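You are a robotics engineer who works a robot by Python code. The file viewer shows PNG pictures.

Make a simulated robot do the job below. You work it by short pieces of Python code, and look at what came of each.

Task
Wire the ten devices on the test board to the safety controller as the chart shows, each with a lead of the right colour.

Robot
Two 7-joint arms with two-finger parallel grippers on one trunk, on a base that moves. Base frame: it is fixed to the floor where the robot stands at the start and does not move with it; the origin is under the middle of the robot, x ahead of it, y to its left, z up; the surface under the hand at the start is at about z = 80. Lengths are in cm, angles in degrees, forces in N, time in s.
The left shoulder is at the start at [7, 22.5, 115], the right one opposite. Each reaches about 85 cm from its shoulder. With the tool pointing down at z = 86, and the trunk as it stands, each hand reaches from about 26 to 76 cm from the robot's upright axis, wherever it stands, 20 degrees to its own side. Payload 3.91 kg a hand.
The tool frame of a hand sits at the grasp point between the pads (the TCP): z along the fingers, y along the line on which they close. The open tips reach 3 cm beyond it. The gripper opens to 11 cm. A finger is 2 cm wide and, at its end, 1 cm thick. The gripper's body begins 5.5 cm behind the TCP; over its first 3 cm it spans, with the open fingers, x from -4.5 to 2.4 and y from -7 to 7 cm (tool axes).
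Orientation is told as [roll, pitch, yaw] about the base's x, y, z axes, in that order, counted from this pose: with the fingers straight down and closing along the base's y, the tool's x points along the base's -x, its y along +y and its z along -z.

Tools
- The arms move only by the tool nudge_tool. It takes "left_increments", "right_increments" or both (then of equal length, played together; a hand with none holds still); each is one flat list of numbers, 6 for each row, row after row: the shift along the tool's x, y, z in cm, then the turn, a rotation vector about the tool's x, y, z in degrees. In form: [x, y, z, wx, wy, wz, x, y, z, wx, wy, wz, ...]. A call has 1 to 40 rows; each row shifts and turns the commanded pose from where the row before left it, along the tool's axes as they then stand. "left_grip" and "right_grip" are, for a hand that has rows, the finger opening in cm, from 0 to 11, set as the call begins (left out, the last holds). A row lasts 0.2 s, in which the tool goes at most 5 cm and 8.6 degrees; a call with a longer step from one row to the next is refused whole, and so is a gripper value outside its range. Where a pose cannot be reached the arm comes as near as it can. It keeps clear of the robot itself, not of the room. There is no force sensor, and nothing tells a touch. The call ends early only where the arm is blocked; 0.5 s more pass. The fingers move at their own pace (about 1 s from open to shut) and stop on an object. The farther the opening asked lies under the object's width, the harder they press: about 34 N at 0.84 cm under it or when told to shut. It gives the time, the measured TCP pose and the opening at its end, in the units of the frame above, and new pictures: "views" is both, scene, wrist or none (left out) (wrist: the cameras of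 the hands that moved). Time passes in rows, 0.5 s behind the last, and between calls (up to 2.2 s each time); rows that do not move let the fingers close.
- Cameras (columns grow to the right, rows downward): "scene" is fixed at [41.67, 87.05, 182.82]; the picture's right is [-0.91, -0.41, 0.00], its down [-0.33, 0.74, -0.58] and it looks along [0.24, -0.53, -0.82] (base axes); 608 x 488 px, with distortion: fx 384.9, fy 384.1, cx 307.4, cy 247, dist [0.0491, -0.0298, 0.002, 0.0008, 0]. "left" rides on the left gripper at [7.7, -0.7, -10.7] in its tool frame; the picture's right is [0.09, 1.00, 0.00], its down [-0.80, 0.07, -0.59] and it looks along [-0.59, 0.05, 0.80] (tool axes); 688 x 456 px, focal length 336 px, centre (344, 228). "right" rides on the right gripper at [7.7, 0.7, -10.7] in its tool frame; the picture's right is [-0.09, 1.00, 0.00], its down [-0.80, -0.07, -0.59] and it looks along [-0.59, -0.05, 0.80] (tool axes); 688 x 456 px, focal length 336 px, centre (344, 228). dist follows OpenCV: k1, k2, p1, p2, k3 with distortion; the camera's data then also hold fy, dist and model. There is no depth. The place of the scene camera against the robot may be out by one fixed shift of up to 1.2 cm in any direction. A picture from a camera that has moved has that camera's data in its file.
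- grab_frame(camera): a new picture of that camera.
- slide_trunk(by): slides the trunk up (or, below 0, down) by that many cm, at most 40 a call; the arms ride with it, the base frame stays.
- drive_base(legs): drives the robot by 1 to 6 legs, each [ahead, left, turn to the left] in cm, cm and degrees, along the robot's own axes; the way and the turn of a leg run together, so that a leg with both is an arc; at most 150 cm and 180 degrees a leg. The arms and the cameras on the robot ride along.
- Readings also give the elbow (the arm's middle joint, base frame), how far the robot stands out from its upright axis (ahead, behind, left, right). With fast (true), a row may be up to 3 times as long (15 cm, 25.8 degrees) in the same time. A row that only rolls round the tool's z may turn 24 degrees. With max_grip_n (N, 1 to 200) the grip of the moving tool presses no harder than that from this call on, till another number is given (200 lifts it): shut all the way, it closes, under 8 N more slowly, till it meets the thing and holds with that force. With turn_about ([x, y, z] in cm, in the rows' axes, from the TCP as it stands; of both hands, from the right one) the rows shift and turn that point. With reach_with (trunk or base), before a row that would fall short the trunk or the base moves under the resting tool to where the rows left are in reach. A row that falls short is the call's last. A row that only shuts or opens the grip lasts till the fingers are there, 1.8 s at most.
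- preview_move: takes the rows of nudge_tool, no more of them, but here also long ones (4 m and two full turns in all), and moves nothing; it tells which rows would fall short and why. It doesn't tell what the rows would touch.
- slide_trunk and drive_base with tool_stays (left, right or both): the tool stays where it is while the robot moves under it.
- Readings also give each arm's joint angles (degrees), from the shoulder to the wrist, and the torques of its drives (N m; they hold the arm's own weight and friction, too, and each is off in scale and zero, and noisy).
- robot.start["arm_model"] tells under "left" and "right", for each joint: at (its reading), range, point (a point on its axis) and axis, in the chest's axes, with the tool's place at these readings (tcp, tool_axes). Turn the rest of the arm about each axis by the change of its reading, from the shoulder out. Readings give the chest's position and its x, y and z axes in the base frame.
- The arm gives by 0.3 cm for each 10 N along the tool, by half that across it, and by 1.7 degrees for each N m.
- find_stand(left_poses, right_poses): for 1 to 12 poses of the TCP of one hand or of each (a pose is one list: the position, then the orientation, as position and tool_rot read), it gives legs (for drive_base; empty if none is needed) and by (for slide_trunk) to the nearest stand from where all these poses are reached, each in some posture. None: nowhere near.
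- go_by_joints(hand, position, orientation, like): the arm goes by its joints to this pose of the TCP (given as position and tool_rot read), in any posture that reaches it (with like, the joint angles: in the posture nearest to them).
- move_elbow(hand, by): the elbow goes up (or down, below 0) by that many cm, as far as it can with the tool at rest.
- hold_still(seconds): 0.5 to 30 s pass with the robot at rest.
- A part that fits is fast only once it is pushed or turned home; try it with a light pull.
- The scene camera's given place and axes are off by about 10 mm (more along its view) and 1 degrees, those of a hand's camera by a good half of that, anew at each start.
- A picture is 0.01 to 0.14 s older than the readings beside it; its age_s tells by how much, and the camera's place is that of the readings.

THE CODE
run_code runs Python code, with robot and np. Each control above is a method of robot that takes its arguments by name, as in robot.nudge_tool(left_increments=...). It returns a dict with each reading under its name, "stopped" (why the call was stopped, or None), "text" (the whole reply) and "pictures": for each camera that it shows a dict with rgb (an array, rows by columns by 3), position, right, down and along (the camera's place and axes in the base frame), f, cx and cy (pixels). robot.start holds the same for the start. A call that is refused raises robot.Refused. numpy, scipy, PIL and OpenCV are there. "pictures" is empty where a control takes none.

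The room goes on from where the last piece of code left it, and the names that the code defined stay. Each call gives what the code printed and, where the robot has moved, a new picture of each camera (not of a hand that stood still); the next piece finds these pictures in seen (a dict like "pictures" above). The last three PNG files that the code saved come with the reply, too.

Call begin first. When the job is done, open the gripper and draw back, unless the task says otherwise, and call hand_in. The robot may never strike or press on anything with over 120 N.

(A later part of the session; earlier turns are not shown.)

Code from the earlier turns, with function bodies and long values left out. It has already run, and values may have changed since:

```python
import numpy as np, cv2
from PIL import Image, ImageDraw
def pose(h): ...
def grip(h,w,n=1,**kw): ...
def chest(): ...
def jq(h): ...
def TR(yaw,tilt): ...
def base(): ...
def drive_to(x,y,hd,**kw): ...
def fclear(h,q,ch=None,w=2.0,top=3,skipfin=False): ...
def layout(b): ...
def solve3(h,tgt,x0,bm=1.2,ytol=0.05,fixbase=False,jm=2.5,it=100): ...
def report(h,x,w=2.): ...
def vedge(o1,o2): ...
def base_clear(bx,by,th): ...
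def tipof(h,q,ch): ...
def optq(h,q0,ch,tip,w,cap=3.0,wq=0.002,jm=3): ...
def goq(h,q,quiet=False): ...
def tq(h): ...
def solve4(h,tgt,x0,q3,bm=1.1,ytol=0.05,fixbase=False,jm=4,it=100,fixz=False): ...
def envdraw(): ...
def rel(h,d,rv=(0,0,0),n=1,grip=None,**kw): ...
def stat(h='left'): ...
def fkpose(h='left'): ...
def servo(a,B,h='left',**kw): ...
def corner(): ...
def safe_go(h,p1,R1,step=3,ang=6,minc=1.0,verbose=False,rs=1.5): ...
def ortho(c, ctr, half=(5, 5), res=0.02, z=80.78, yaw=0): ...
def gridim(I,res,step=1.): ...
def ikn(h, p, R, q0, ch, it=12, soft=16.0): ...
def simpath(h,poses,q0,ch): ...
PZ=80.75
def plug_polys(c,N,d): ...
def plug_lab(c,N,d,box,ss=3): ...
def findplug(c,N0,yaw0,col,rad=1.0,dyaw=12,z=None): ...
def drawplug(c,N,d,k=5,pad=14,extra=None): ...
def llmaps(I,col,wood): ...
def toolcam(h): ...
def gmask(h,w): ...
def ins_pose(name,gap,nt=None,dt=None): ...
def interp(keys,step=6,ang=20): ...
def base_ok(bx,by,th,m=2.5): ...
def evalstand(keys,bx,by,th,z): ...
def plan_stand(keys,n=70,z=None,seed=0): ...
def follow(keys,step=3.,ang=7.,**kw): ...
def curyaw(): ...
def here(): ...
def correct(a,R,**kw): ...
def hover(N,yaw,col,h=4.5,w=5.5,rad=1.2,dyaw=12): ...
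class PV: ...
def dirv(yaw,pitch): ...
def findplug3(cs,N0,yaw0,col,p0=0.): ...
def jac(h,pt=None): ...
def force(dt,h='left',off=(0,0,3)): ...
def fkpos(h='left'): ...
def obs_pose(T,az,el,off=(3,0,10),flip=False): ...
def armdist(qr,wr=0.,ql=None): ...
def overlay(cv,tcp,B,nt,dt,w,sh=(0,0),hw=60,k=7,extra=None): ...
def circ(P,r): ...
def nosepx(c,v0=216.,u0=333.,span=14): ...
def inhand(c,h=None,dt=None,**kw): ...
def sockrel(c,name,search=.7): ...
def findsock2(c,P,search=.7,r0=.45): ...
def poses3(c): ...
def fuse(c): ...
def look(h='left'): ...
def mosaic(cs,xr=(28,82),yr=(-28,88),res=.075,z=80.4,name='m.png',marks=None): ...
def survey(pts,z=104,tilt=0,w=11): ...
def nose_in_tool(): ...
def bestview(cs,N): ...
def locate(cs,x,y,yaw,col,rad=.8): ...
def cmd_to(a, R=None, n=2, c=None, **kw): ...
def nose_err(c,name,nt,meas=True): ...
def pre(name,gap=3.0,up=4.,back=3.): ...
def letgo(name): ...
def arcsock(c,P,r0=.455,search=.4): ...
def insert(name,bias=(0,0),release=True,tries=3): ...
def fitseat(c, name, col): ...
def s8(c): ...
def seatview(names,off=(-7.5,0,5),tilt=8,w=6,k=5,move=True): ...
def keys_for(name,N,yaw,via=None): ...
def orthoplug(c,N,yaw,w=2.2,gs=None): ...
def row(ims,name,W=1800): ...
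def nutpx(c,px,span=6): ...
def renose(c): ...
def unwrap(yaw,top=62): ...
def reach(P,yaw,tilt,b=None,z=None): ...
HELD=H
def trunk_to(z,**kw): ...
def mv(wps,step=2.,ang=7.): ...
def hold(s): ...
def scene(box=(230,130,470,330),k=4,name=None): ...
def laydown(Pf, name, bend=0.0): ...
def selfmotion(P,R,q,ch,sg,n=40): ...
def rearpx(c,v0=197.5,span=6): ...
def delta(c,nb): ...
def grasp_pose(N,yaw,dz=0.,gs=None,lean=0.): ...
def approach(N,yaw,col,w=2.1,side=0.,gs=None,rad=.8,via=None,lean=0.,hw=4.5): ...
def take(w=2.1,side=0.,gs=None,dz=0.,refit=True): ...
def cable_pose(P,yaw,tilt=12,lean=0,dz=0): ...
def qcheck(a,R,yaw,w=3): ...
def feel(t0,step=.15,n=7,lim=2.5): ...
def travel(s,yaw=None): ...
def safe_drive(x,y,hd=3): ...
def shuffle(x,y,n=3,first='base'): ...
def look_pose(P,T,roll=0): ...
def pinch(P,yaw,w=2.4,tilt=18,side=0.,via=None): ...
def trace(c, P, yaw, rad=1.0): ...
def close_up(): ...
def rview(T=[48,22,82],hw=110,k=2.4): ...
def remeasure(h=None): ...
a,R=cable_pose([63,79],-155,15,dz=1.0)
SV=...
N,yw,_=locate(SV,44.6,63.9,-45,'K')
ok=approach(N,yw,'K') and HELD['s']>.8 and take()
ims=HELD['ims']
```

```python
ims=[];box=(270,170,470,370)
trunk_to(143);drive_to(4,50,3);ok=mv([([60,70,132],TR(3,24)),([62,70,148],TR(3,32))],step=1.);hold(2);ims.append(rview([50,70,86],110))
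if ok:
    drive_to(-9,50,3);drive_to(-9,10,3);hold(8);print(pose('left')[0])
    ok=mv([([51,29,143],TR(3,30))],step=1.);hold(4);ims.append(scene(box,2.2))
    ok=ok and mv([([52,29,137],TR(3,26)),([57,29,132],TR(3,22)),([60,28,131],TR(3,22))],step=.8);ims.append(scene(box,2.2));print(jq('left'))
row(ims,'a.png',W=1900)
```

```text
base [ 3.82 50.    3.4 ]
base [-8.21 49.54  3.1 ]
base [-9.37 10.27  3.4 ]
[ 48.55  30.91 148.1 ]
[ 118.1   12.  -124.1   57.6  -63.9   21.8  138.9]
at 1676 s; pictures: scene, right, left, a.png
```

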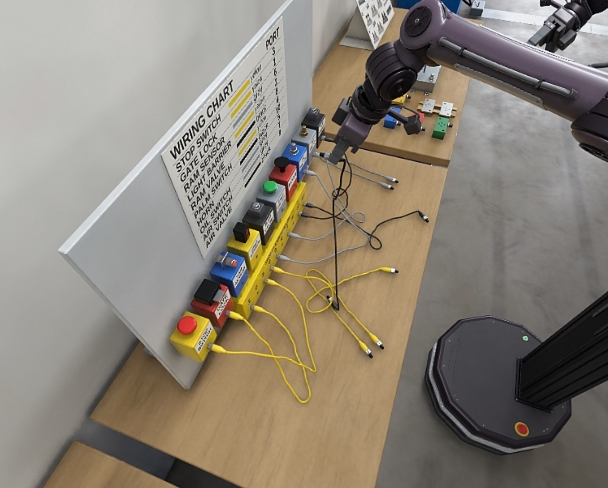

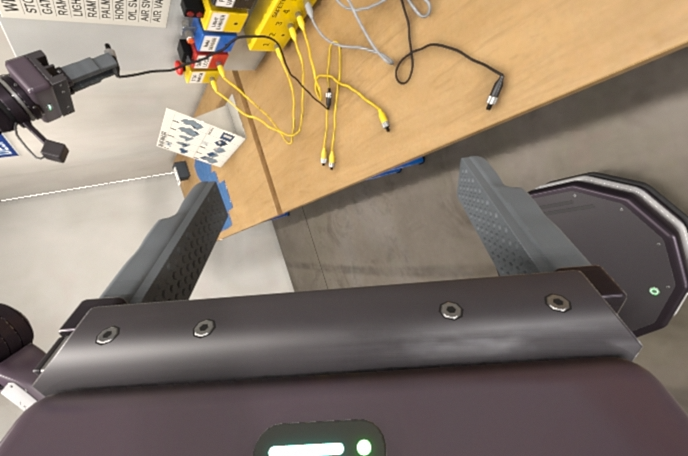

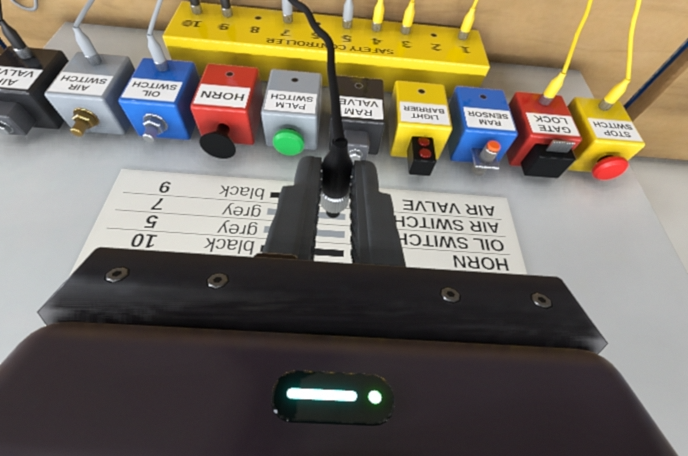

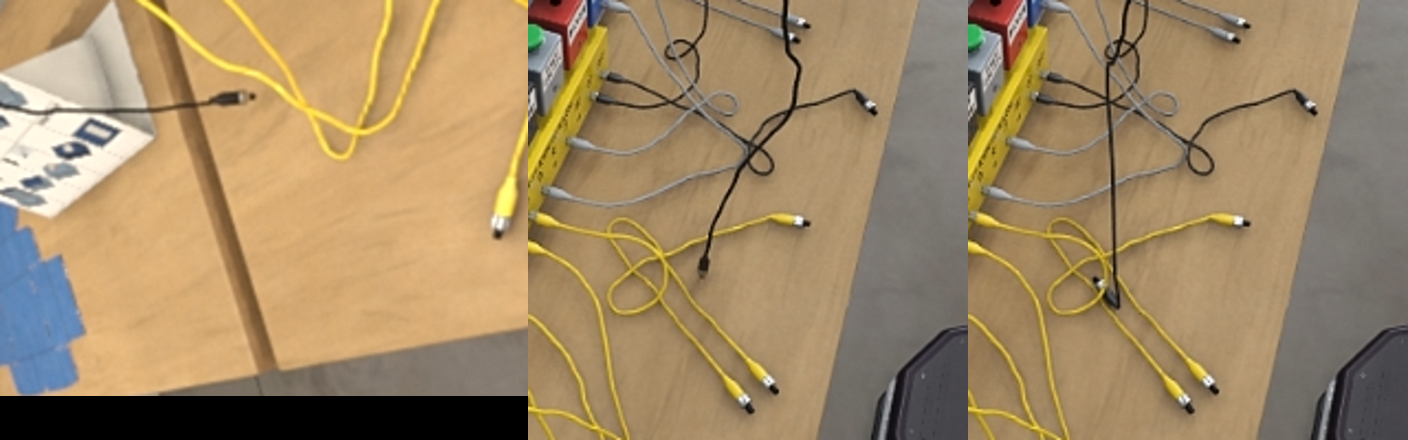

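```python
ims=[]
ok=mv([([58,32,143],TR(3,30))],step=.8);ims.append(scene(box,2.));ok=ok and mv([([52,28,146],TR(3,30))],step=.8);drive_to(-15,8,3);hold(15);ims.append(scene(box,2.));print(pose('left')[0])
ok=ok and mv([([46,26,138],TR(3,27))],step=.6);hold(2);ims.append(scene(box,2.))
ok=ok and mv([([50,26,133],TR(3,22)),([56,26,131],TR(3,22))],step=.8);ims.append(scene(box,2.));print(jq('left'))
row(ims,'a.png',W=1900)
```

```text
base [-15.02   7.86   3.3 ]
[ 46.11  25.53 145.87]
[ 116.4    8.7 -125.9   50.2  -63.8   25.   135.9]
at 1710 s; pictures: scene, right, left, a.png
```

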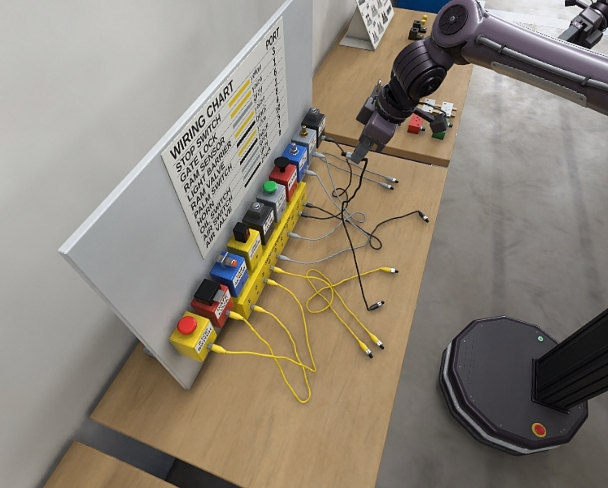

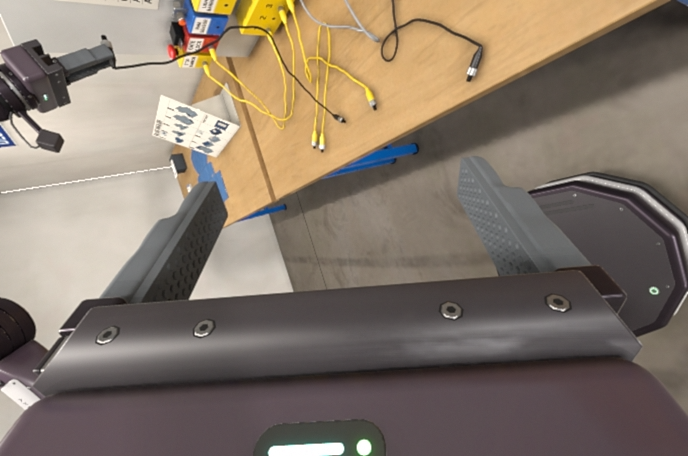

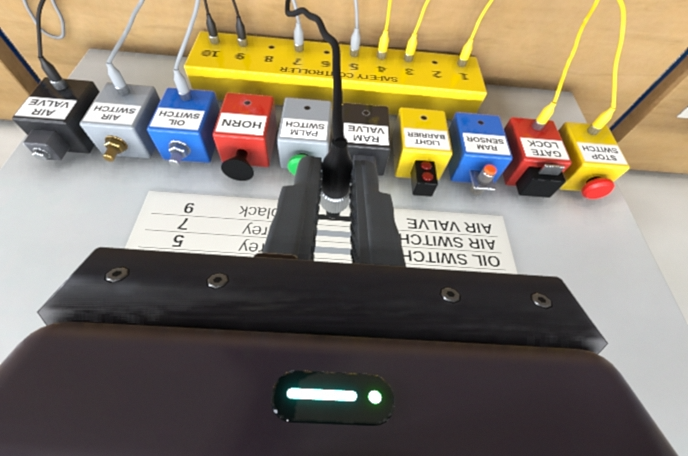

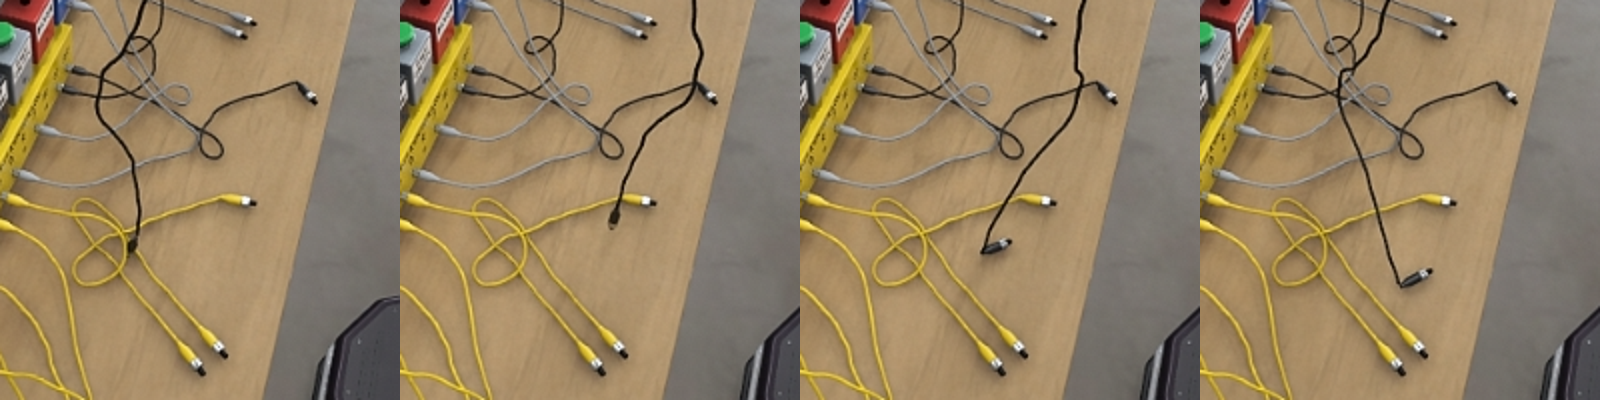

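```python
ims=[]
ok=mv([([54,27,128],TR(3,22))],step=1.);drive_to(-3,4,3);ims.append(scene(box,2.));print(pose('left')[0])
ok=ok and mv([([60,22,116],TR(3,22))],step=1.2);drive_to(4,1,3);print(pose('left')[0])
ok=ok and mv([([60,19,104],TR(3,22))],step=1.5);drive_to(10,-1,3);ok=ok and mv([([66,18,100],TR(3,22))],step=1.5);ims.append(scene(box,2.))
drive_to(21,-3,3,tool_stays='left');print(pose('left')[0],jq('left'))
if ok and base()[0]>18 and jq('left')[2]<-60 and pre('P8',back=2): print(insert('P8'));ims+=HELD['ims'][1:]
row(ims,'a.png',W=1900)
```

```text
base [-3.11  4.17  3.  ]
[ 66.11  22.86 127.72]
base [4.3 1.2 3.3]
[ 67.36  18.61 115.99]
base [ 9.96 -1.26  3.  ]
base [21.06 -3.07  3.3 ]
[ 65.87  18.23 100.01] [  89.8   44.2 -126.8  110.6  -42.8  -31.6  147.8]
e1 [ 3.13  0.09 -0.19] True pitch 0.0
e2 [1.99 0.01 0.05] True 0.1
e3 [0.68 0.06 0.  ] (np.float64(0.004), 60)
 touch [-3.9 -0.6  2.5] 0.18
 half [-6.4 -0.4  5.5] 0.48
 home [-19.   -1.9   5.3] 0.99
 slack [-3.3 -0.4  1.1] 1.0
 pull [ 1.1 -1.5 -0.2] 0.95
 pull [ 5.8 -2.  -2.8] 0.94
 press [-20.   -1.5   6.4] 1.05 rest [-0.2 -0.5  2.2] 0.98 OK
True
at 1743 s; pictures: scene, right, left, a.png
```

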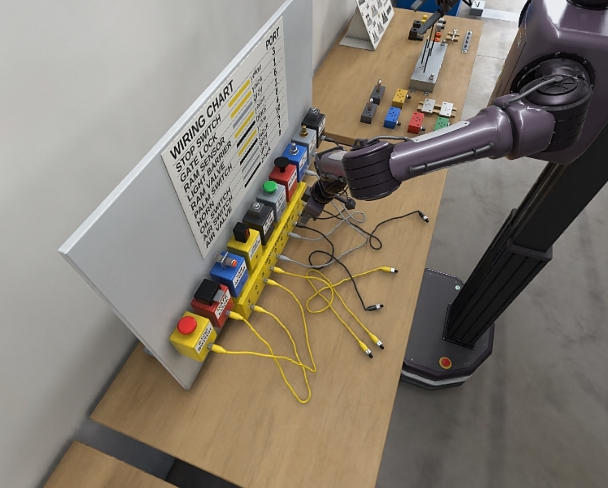

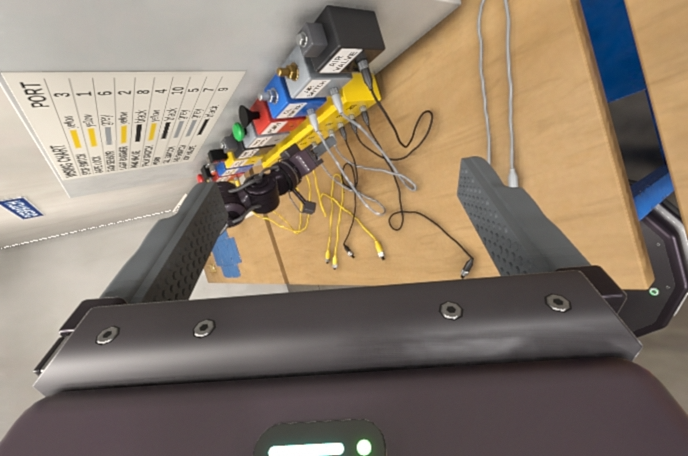

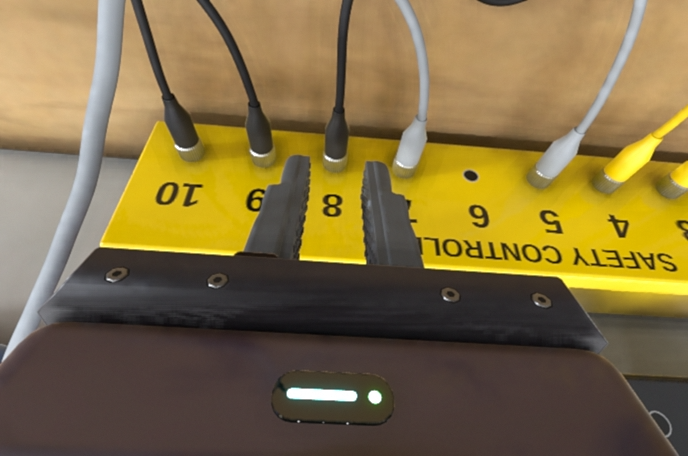

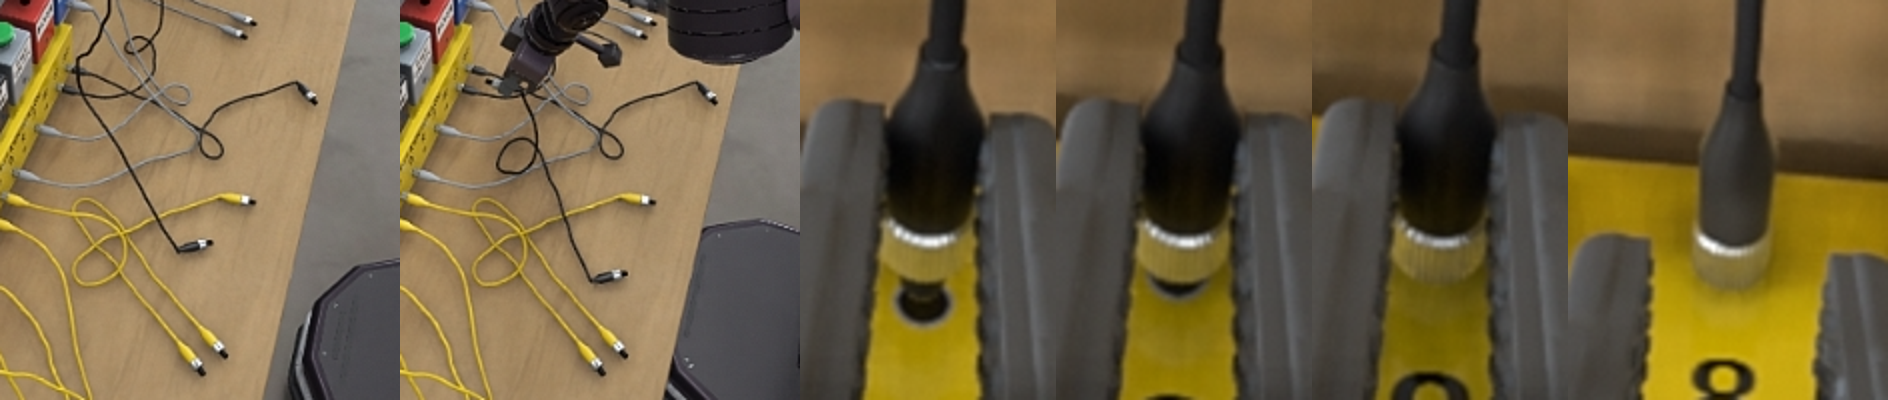

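```python
p,y=here();follow([(p,y),(p+[-4,3,5],3),(p+[-8,4,13],3)])
travel([0,2,-24,3,140]);SV=survey([(42,-4),(56,4)],z=107);mosaic(SV,xr=(32,80),yr=(-30,36),res=.06)
```

```text
base [  2.41 -23.95   3.4 ]
at 1753 s; pictures: scene, right, left, m.png
```

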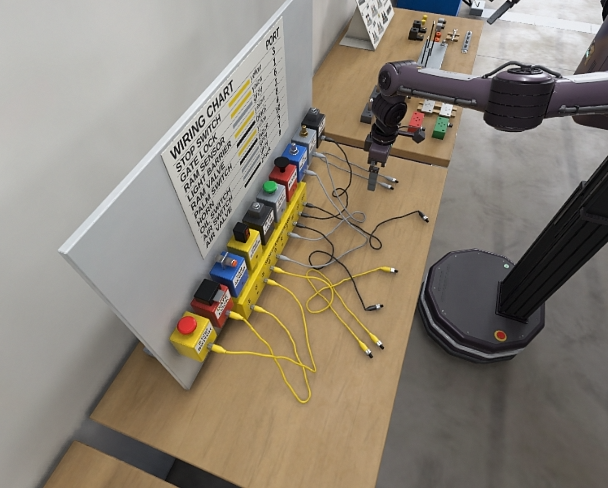

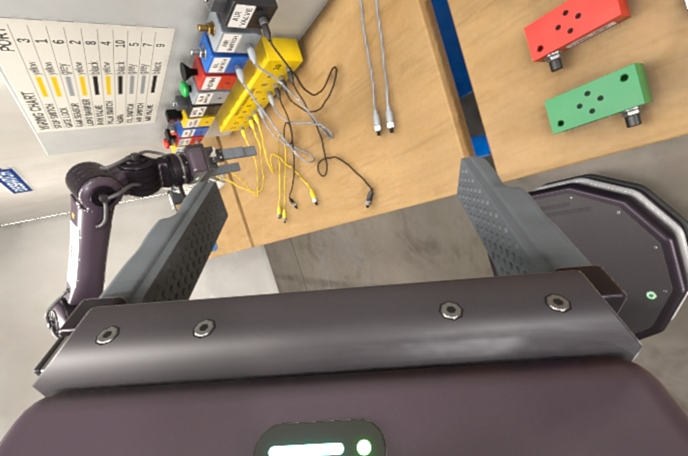

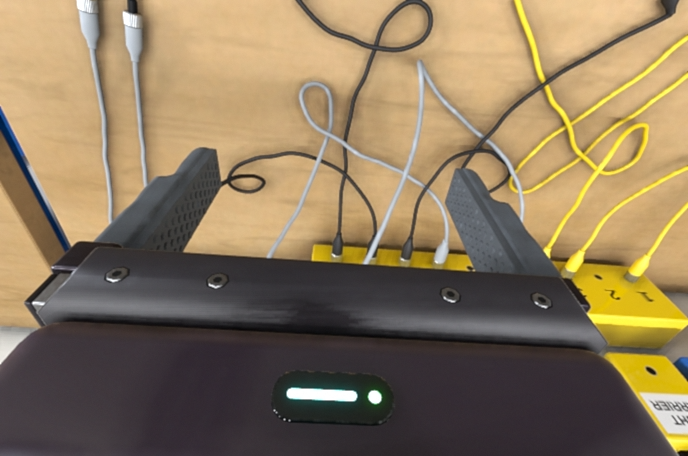

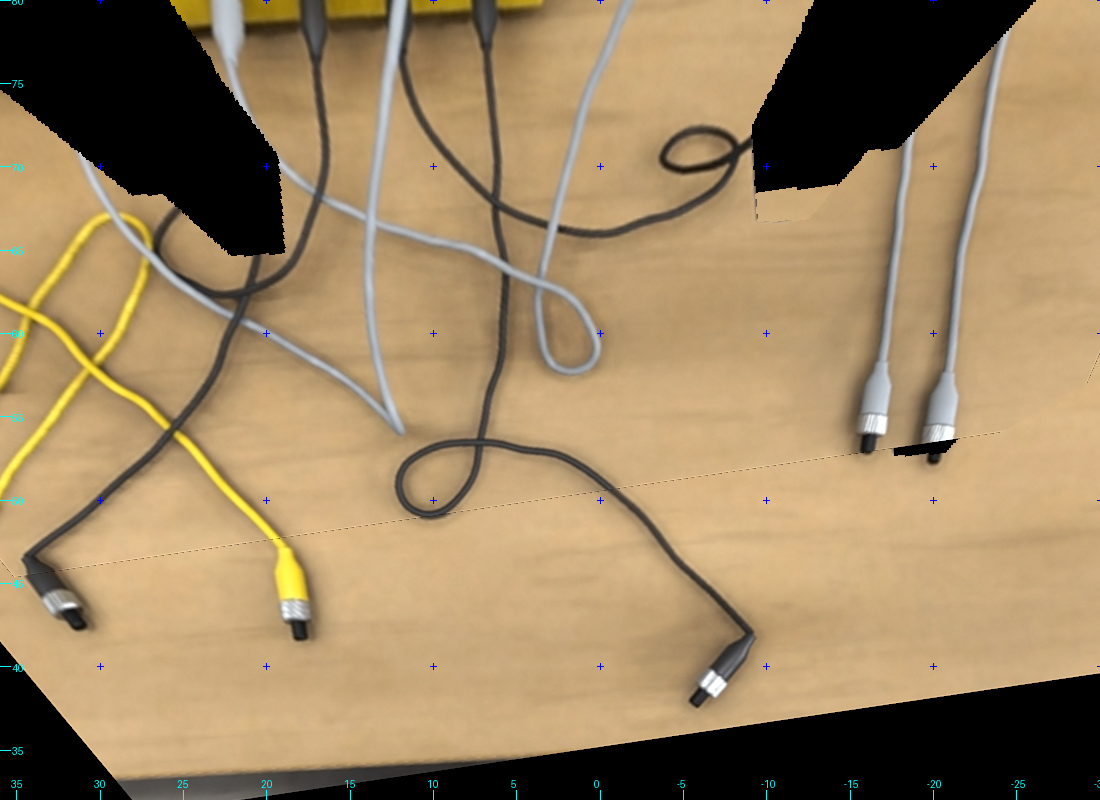

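```python
s=open('lib27.py').read().replace("    if abs(px[0]-333","    if s<60: nt,px,s=inhand(c2,h);c3=c2\n    if abs(px[0]-333");open('lib27.py','w').write(s);exec(s)
N,yw,_=locate(SV,37.8,-5.6,141,'K');box=(270,130,440,310)
ok=approach(N,yw,'K') and HELD['s']>.8 and take();ims=HELD['ims']
if ok:
    p,y=here();ok=follow([(p,y),(p+[4,3,14],y),([46,2,108],-90),([46,2,111],3)],step=2.5)
if ok:
    drive_to(13,-10,3);print(pose('left')[0]);ims.append(scene(box,2.2))
    if pre('D7',up=2,back=4): print(jq('left'),fclear('left',jq('left')));print(insert('D7'));ims+=HELD['ims'][1:]
row(ims,'a.png',W=1900)
```

```text
K [37.68 -5.53 80.75] 140.1 1.34
plug [37.91 -5.75 80.75] -220.3 score 1.49 [(11.2, 'body', 'table')]
refit [-0.22  0.05  0.  ] 0.6 1.44
down: dz 0.04 F [ 0.1  0.4 -0.9]
width 1.36 1.36 h -2.97 nose [-2.77  0.12  4.32] [332.4 216. ] 81
base [13.03 -9.71  3.4 ]
[ 56.72  16.38 110.77]
[  79.9   40.9 -100.8   85.2  -55.   -21.   129.8] [(5.1, 'fin', 'dev'), (5.2, 'box', 'dev'), (7.0, 'body', 'dev')]
e1 [3.1  0.32 0.01] True pitch -0.5
e2 [ 2.09 -0.06 -0.06] True -0.4
e3 [ 0.55 -0.01  0.01] (np.float64(0.008), 60)
 touch [-2.  -0.9 -1.3] 0.17
 half [-4.9 -1.3 -1.7] 0.47
 home [-15.3  -2.4  -1.5] 1.08
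 slack [-6.4 -1.5 -0.3] 1.03
 pull [ 3.8 -1.2 -5.3] 0.96
 press [-15.9  -3.1  -1.3] 1.11 rest [-1.3 -0.5 -2.5] 1.04 OK
True
at 1793 s; pictures: scene, right, left, a.png
```

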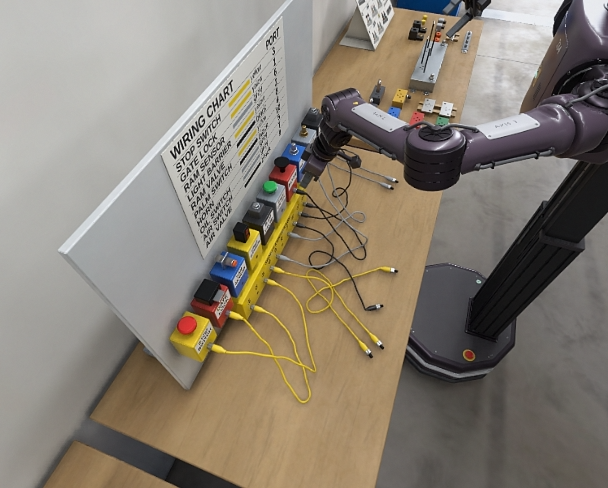

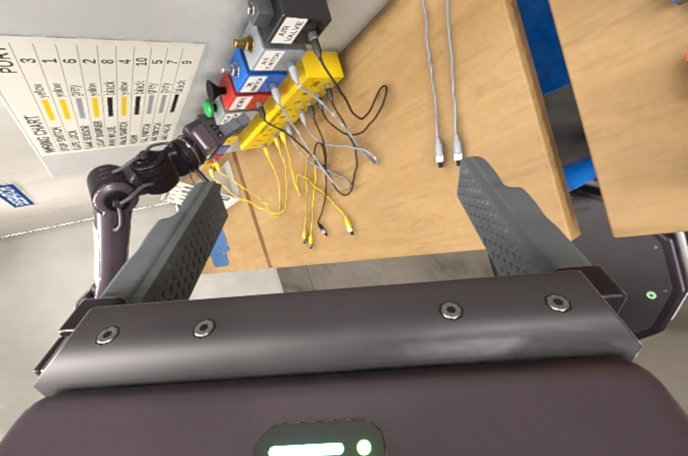

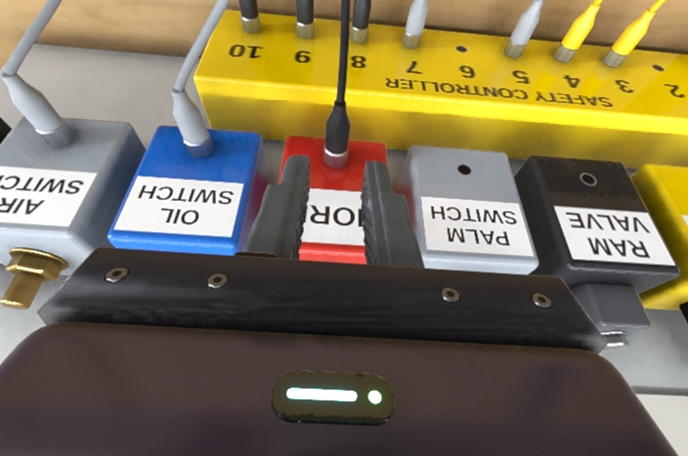

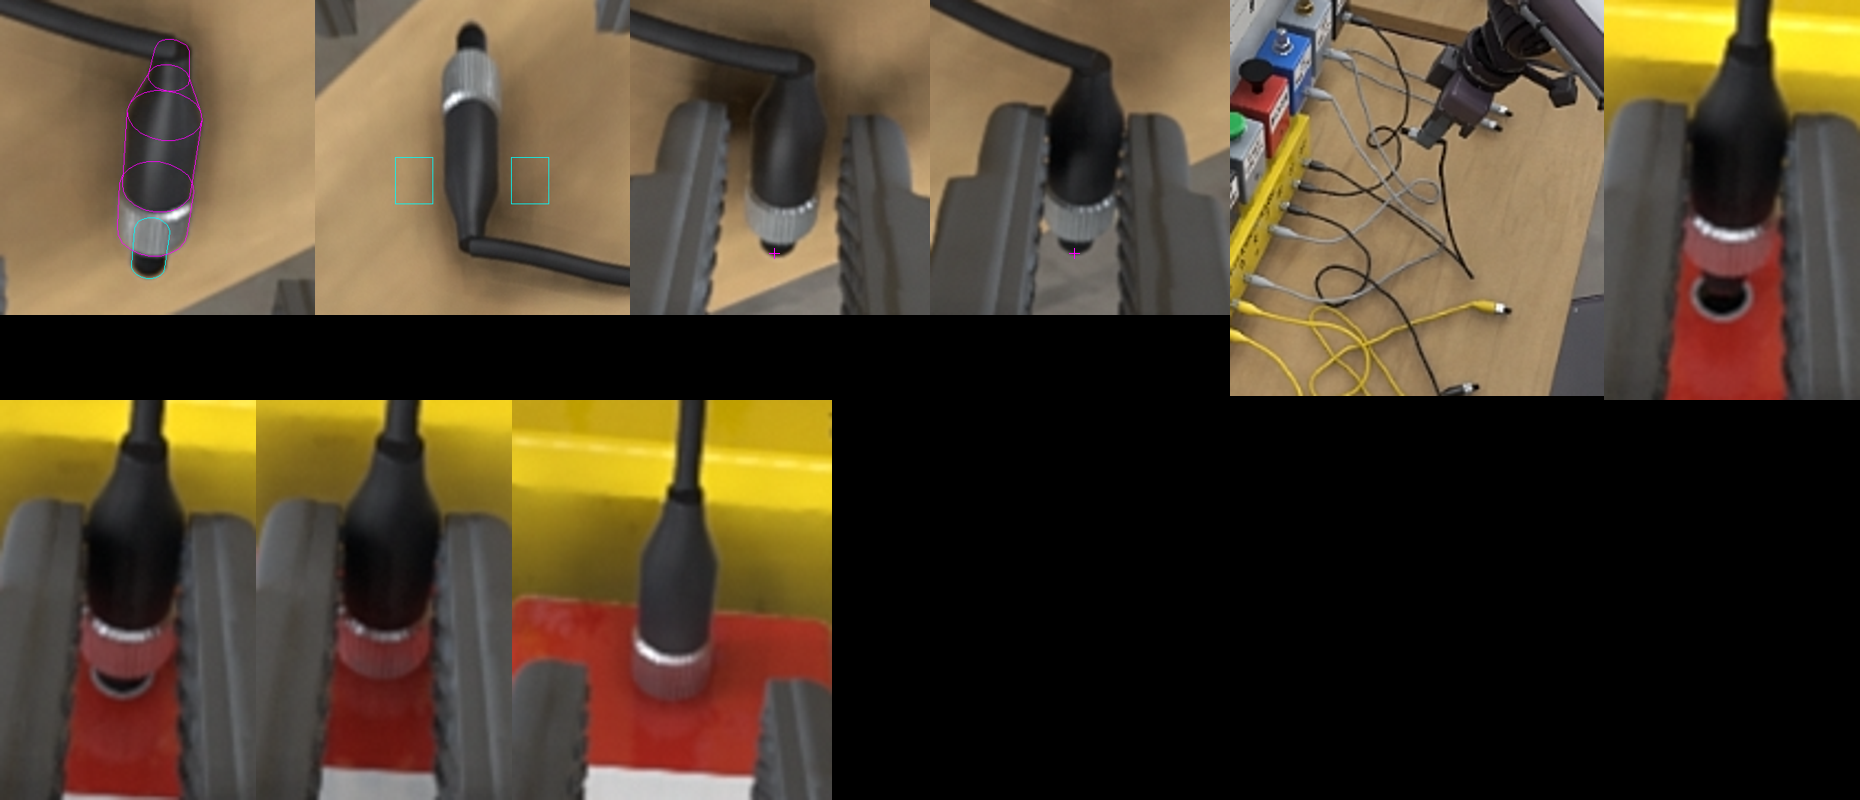

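```python
p,y=here();follow([(p,y),(p+[-8,4,3],3)])
travel([0,3,22,3,143]);box=(230,220,430,420)
ok=approach(np.array([40.6,46.7,PZ]),148,'Y') and HELD['s']>.8 and take();ims=HELD['ims']
if ok:
    p,y=here();ok=follow([(p,y),(p+[0,4,12],y),([46,52,110],-110),([54,52,120],3)],step=1.5);ims.append(rview([50,40,82],110))
if ok: ok=mv([([68,49,127],TR(3,22))],step=1.);ims.append(rview([50,40,82],110));print(jq('left'))
row(ims,'a.png',W=1900)
```

```text
base [ 2.94 21.71  3.2 ]
plug [40.65 46.62 80.75] -212.7 score 1.57 [(11.5, 'body', 'table')]
refit [-0.11 -0.05  0.  ] -0.7 1.54
down: dz 0.04 F [ 0.1 -0.2  0.7]
width 1.38 1.38 h -2.91 nose [-2.93  0.15  4.32] [332.8 218.2] 151
[ 107.1   35.2 -102.1   71.4  -74.6    0.7  126.7]
at 1831 s; pictures: scene, right, left, a.png
```

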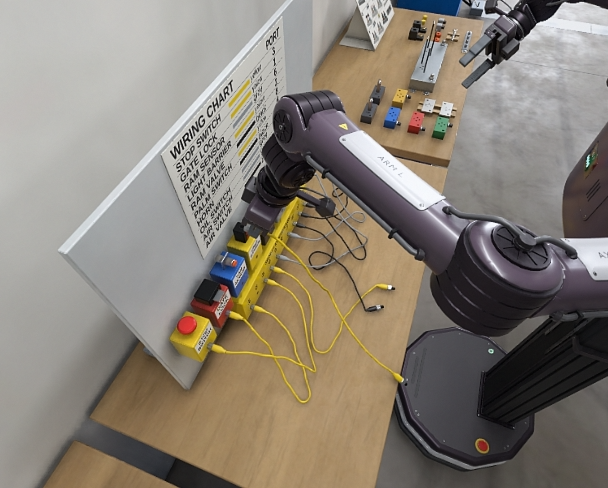

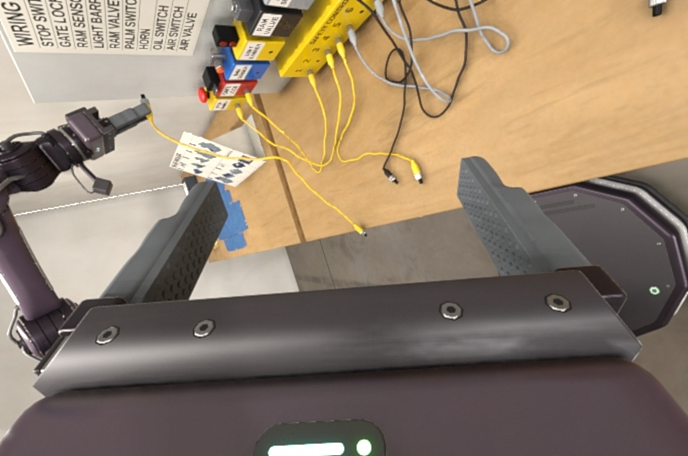

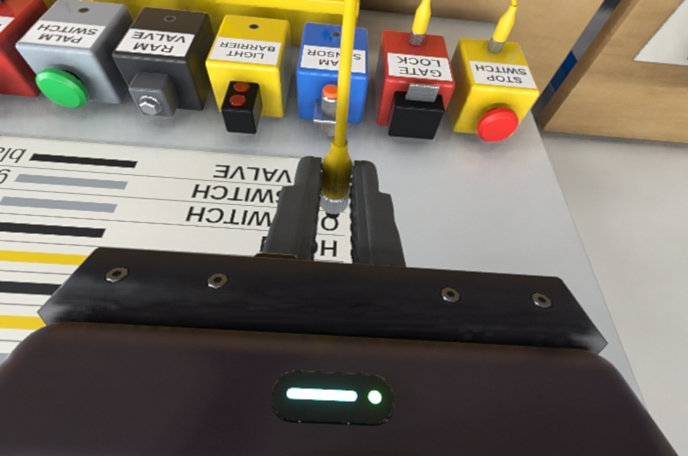

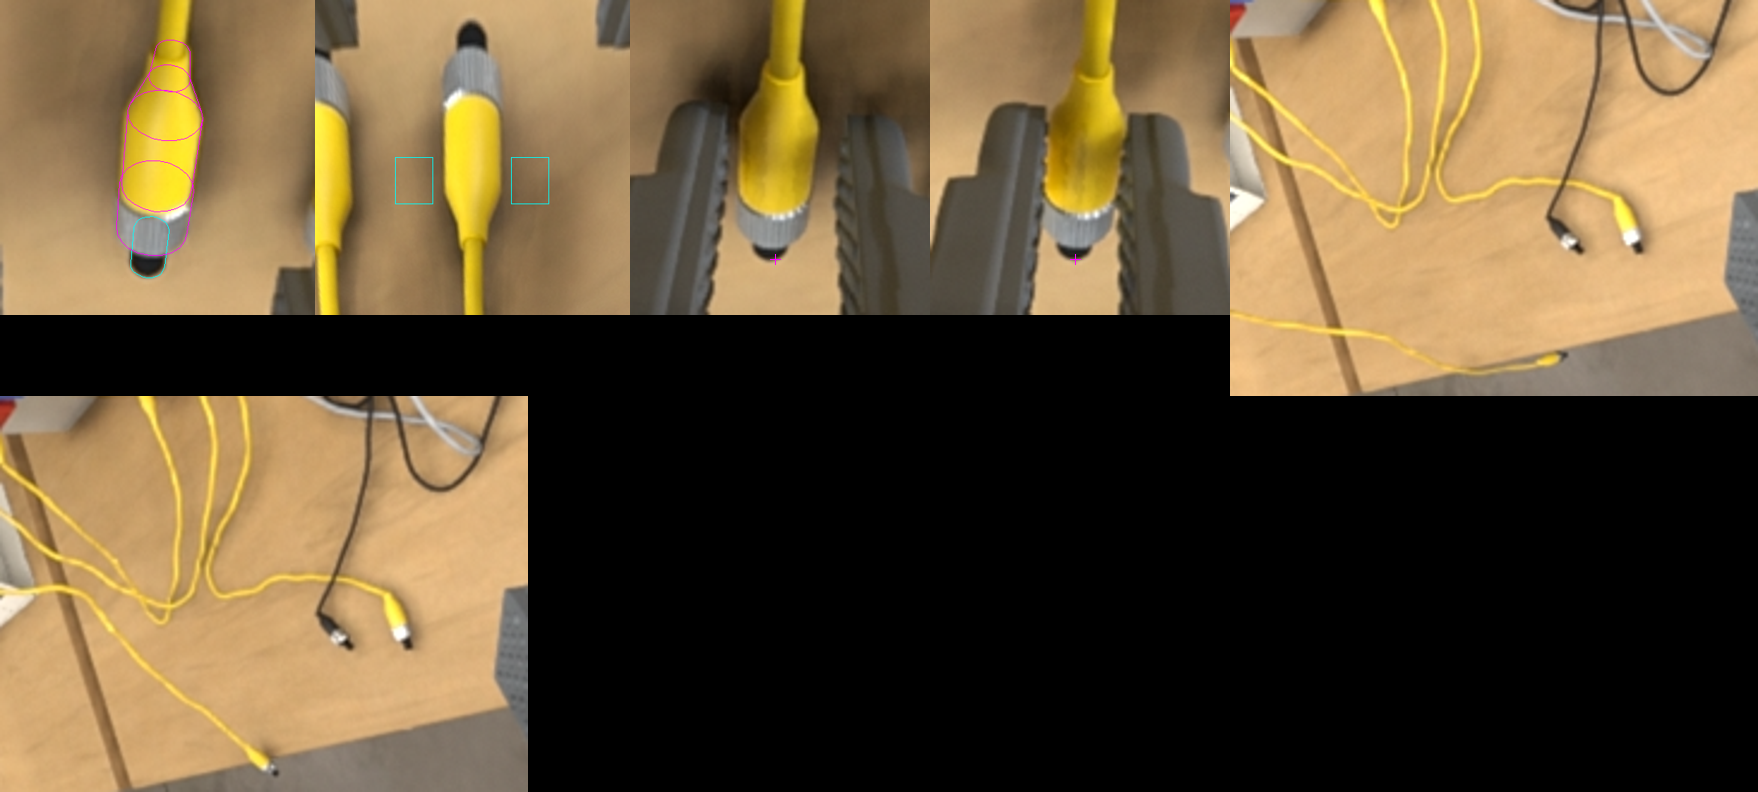

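```python
import inspect
print(HELD.keys())
print({k:v for k,v in HELD.items() if k!='ims'})
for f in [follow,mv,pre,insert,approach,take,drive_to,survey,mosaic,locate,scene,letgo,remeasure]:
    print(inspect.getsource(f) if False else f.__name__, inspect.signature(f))
import glob
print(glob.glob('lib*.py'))
print(pose('left') if 'left' else '')
print(base(), chest())
scene()
```

```text
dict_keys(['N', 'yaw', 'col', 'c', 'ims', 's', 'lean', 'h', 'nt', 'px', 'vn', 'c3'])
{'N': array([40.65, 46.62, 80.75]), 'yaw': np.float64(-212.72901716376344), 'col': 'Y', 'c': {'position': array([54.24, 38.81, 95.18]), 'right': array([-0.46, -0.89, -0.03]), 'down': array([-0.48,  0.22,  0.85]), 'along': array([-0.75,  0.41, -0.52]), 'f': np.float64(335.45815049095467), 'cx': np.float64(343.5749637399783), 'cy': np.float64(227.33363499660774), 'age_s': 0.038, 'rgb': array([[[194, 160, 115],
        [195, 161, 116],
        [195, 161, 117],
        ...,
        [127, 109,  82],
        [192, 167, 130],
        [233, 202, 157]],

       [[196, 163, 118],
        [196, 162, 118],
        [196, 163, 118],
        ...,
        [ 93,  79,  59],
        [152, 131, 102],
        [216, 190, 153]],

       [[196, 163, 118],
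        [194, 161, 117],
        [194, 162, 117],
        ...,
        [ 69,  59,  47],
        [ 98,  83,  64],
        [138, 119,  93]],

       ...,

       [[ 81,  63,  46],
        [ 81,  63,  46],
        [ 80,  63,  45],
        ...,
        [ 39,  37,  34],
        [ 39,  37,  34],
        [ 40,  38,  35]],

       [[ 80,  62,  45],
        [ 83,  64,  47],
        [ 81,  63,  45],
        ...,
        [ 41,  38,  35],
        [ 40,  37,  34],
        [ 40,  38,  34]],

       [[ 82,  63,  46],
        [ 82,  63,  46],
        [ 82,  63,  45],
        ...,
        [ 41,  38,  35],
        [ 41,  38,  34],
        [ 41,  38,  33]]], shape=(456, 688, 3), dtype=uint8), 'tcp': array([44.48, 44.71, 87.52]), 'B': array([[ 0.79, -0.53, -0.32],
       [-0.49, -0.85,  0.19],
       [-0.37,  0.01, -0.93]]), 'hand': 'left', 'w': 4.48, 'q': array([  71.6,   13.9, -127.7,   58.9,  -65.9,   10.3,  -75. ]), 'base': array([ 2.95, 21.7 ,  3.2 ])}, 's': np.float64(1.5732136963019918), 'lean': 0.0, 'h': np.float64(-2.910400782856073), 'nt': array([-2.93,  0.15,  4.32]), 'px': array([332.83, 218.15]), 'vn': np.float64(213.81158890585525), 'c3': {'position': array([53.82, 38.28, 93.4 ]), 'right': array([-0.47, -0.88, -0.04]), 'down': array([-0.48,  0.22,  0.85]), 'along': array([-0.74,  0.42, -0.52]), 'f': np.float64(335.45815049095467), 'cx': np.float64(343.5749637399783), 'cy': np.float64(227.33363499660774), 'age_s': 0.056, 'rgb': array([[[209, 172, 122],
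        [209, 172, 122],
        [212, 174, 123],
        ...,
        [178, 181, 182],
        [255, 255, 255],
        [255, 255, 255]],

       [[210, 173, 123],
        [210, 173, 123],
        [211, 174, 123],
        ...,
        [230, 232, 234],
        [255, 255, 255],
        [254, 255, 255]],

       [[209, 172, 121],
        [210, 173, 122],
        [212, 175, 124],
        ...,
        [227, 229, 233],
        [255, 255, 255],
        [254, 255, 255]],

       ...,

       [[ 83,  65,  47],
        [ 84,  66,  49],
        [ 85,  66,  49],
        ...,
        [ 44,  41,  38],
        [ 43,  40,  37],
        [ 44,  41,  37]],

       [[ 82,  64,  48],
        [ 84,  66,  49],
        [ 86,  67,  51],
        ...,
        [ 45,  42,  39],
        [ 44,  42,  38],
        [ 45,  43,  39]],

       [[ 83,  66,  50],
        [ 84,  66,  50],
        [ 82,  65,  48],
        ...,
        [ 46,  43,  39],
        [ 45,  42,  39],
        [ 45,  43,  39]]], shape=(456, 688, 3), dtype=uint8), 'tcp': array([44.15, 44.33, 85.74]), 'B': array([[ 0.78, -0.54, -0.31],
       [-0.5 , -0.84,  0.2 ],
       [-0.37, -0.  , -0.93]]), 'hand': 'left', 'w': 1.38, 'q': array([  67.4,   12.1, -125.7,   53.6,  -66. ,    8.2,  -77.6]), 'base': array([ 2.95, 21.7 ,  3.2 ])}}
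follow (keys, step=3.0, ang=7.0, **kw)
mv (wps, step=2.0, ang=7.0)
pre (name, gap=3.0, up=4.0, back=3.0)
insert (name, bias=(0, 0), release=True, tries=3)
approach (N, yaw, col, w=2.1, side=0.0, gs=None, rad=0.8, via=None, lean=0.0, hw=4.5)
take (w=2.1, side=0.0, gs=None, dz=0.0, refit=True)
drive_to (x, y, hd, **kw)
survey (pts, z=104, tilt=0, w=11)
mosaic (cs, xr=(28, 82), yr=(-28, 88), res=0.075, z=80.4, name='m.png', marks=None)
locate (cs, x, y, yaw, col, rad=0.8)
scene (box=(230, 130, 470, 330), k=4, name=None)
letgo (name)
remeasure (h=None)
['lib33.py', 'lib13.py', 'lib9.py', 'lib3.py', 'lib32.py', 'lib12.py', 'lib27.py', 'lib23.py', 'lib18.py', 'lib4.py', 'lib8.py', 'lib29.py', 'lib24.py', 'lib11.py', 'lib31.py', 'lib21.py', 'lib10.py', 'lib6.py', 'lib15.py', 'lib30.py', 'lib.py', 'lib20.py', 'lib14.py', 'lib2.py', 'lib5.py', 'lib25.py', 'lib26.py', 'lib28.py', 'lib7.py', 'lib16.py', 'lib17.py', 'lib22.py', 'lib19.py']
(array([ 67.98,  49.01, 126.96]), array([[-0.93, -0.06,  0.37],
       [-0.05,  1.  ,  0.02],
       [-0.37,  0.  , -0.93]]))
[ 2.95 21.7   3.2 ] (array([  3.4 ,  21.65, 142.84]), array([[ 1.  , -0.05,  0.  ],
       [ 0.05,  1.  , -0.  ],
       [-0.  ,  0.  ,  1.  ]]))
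at 1831 s; pictures: none, as the robot has not moved
```

```python
srcs={}
files=['lib.py']+[f'lib{i}.py' for i in range(2,34)]
import ast
for f in files:
    try: t=open(f).read()
    except Exception as e: print(f,e); continue
    for n in ast.parse(t).body:
        if isinstance(n,ast.FunctionDef):
            srcs[n.name]=(f,ast.get_source_segment(t,n))
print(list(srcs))
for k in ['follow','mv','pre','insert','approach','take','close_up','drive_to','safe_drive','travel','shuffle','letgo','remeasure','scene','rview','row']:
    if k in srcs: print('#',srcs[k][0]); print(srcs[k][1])
```

```text
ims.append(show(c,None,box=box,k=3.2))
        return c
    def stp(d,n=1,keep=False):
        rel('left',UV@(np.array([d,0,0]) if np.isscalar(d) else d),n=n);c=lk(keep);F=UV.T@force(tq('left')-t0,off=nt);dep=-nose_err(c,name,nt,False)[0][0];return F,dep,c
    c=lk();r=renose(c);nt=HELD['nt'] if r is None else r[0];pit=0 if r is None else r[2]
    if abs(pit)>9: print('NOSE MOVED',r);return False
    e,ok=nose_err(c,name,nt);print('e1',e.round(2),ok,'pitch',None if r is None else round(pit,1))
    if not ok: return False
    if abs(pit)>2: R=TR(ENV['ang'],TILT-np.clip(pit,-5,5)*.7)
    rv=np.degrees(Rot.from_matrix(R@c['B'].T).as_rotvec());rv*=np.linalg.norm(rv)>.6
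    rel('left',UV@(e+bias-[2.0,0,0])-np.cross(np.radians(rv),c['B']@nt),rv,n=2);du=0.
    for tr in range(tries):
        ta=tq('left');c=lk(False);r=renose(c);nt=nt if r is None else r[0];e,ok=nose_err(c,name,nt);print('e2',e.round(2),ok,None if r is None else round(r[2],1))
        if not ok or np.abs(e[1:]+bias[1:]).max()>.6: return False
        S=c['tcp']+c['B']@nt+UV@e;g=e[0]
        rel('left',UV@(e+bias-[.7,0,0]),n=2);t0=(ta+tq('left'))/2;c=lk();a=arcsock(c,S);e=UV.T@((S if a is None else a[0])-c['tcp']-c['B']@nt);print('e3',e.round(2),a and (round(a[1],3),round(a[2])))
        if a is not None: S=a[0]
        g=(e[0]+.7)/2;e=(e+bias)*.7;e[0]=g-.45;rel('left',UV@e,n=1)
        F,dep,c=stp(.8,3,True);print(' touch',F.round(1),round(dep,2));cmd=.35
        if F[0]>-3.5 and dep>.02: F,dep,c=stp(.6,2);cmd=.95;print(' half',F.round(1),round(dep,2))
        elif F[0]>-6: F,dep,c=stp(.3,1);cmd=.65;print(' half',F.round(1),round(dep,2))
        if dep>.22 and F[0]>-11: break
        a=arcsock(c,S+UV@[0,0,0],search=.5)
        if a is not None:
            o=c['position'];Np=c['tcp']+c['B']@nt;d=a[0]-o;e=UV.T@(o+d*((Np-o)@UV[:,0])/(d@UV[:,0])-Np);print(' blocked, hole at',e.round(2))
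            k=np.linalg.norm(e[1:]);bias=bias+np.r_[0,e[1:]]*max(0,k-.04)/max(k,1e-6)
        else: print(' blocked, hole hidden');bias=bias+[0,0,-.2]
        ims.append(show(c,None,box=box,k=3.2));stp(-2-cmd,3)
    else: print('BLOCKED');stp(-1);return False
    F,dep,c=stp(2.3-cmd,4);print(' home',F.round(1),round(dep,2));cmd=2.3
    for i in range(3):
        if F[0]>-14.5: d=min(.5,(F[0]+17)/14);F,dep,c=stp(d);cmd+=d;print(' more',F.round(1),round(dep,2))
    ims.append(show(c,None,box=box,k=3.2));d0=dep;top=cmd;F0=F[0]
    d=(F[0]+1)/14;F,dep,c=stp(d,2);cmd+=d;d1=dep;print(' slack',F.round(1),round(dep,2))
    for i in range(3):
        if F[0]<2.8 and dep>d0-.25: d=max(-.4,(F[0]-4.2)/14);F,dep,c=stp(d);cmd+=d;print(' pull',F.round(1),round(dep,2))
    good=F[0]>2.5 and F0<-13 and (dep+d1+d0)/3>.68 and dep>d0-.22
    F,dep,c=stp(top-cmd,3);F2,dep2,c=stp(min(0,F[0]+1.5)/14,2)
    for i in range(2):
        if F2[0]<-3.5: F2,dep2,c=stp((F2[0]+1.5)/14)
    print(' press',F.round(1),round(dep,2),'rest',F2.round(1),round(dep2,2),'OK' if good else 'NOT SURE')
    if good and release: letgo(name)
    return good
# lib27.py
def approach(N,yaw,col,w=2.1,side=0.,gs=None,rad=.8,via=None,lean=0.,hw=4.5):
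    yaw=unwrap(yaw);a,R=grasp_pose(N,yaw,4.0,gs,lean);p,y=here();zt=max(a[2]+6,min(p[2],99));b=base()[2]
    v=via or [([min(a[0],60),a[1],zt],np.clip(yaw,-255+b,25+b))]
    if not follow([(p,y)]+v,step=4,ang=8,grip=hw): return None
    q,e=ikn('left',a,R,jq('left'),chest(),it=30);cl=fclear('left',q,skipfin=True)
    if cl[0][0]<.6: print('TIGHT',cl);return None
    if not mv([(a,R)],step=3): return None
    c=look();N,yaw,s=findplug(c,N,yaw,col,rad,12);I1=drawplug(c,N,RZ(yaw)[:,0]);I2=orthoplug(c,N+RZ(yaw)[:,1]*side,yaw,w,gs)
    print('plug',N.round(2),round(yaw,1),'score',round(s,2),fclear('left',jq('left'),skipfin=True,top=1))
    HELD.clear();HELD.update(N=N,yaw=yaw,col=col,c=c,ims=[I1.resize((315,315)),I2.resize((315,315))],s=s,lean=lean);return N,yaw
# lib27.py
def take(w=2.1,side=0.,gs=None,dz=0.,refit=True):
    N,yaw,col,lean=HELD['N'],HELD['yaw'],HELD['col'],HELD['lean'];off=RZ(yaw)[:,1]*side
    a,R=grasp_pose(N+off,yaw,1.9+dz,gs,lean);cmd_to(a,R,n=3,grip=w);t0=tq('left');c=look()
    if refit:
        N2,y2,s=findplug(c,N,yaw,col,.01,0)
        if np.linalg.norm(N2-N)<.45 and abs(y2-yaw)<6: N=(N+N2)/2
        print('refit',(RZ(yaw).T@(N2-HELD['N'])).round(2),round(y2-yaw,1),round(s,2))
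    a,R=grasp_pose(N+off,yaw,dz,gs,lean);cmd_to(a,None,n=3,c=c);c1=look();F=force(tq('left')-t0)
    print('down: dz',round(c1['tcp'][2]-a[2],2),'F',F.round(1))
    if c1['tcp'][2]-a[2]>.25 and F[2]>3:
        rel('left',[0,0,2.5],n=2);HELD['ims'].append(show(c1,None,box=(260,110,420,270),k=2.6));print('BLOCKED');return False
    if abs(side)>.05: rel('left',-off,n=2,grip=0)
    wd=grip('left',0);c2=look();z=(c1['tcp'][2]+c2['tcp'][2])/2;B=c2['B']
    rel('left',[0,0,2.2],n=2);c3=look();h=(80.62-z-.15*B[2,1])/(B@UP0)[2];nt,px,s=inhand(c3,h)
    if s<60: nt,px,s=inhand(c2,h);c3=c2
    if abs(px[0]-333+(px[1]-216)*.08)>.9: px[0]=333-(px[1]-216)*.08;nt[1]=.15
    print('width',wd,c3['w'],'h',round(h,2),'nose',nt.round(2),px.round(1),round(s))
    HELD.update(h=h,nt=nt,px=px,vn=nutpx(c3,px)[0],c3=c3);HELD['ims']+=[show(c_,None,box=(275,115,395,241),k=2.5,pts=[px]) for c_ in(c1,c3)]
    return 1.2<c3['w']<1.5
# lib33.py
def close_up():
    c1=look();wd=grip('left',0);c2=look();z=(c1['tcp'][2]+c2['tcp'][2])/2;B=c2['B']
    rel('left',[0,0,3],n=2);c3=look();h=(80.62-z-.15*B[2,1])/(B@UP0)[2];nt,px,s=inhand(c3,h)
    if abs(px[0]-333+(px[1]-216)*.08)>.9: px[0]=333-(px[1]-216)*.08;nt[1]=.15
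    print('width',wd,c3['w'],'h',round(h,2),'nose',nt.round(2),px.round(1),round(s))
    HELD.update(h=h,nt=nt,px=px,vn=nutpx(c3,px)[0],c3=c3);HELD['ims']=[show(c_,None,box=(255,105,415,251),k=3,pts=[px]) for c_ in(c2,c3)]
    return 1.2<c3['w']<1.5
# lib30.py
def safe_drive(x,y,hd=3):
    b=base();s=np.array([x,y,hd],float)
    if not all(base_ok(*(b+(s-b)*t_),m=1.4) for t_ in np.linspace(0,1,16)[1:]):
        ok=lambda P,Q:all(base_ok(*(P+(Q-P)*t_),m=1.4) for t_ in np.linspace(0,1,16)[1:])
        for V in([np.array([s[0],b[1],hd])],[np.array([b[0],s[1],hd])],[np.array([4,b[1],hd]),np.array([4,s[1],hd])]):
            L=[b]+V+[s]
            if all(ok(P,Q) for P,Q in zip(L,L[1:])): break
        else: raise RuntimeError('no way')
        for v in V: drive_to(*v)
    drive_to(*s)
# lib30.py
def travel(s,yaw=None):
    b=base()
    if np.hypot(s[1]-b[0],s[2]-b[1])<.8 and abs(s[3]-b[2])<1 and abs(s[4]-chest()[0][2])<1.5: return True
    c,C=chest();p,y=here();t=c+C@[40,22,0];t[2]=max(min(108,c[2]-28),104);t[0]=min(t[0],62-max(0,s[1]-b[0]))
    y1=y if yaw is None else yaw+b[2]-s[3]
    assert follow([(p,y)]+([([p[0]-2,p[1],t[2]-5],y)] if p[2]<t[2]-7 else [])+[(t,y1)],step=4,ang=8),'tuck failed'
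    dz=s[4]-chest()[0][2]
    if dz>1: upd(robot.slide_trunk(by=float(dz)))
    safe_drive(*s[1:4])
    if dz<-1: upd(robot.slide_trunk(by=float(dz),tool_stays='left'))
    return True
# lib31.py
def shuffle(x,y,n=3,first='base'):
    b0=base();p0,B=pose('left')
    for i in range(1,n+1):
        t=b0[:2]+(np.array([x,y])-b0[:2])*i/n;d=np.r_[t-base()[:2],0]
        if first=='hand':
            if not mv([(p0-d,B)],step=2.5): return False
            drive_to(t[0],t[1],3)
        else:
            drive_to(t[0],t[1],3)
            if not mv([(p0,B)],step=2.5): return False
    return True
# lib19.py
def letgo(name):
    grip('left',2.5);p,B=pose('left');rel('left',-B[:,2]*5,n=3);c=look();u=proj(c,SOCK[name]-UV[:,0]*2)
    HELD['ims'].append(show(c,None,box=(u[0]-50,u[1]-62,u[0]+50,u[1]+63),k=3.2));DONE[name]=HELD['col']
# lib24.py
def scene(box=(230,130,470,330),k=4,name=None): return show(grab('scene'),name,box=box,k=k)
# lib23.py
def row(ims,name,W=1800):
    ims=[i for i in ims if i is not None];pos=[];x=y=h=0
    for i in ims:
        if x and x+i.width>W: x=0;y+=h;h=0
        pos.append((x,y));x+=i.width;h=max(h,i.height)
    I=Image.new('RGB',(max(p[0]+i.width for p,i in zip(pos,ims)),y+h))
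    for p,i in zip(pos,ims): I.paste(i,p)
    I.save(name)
at 1831 s; pictures: none, as the robot has not moved
```

```python
I=scene(box=(180,100,500,380),k=4); I.save('a.png')
c=look(); Image.fromarray(c['rgb']).save('b.png')
```

```text
at 1831 s; pictures: a.png, b.png
```

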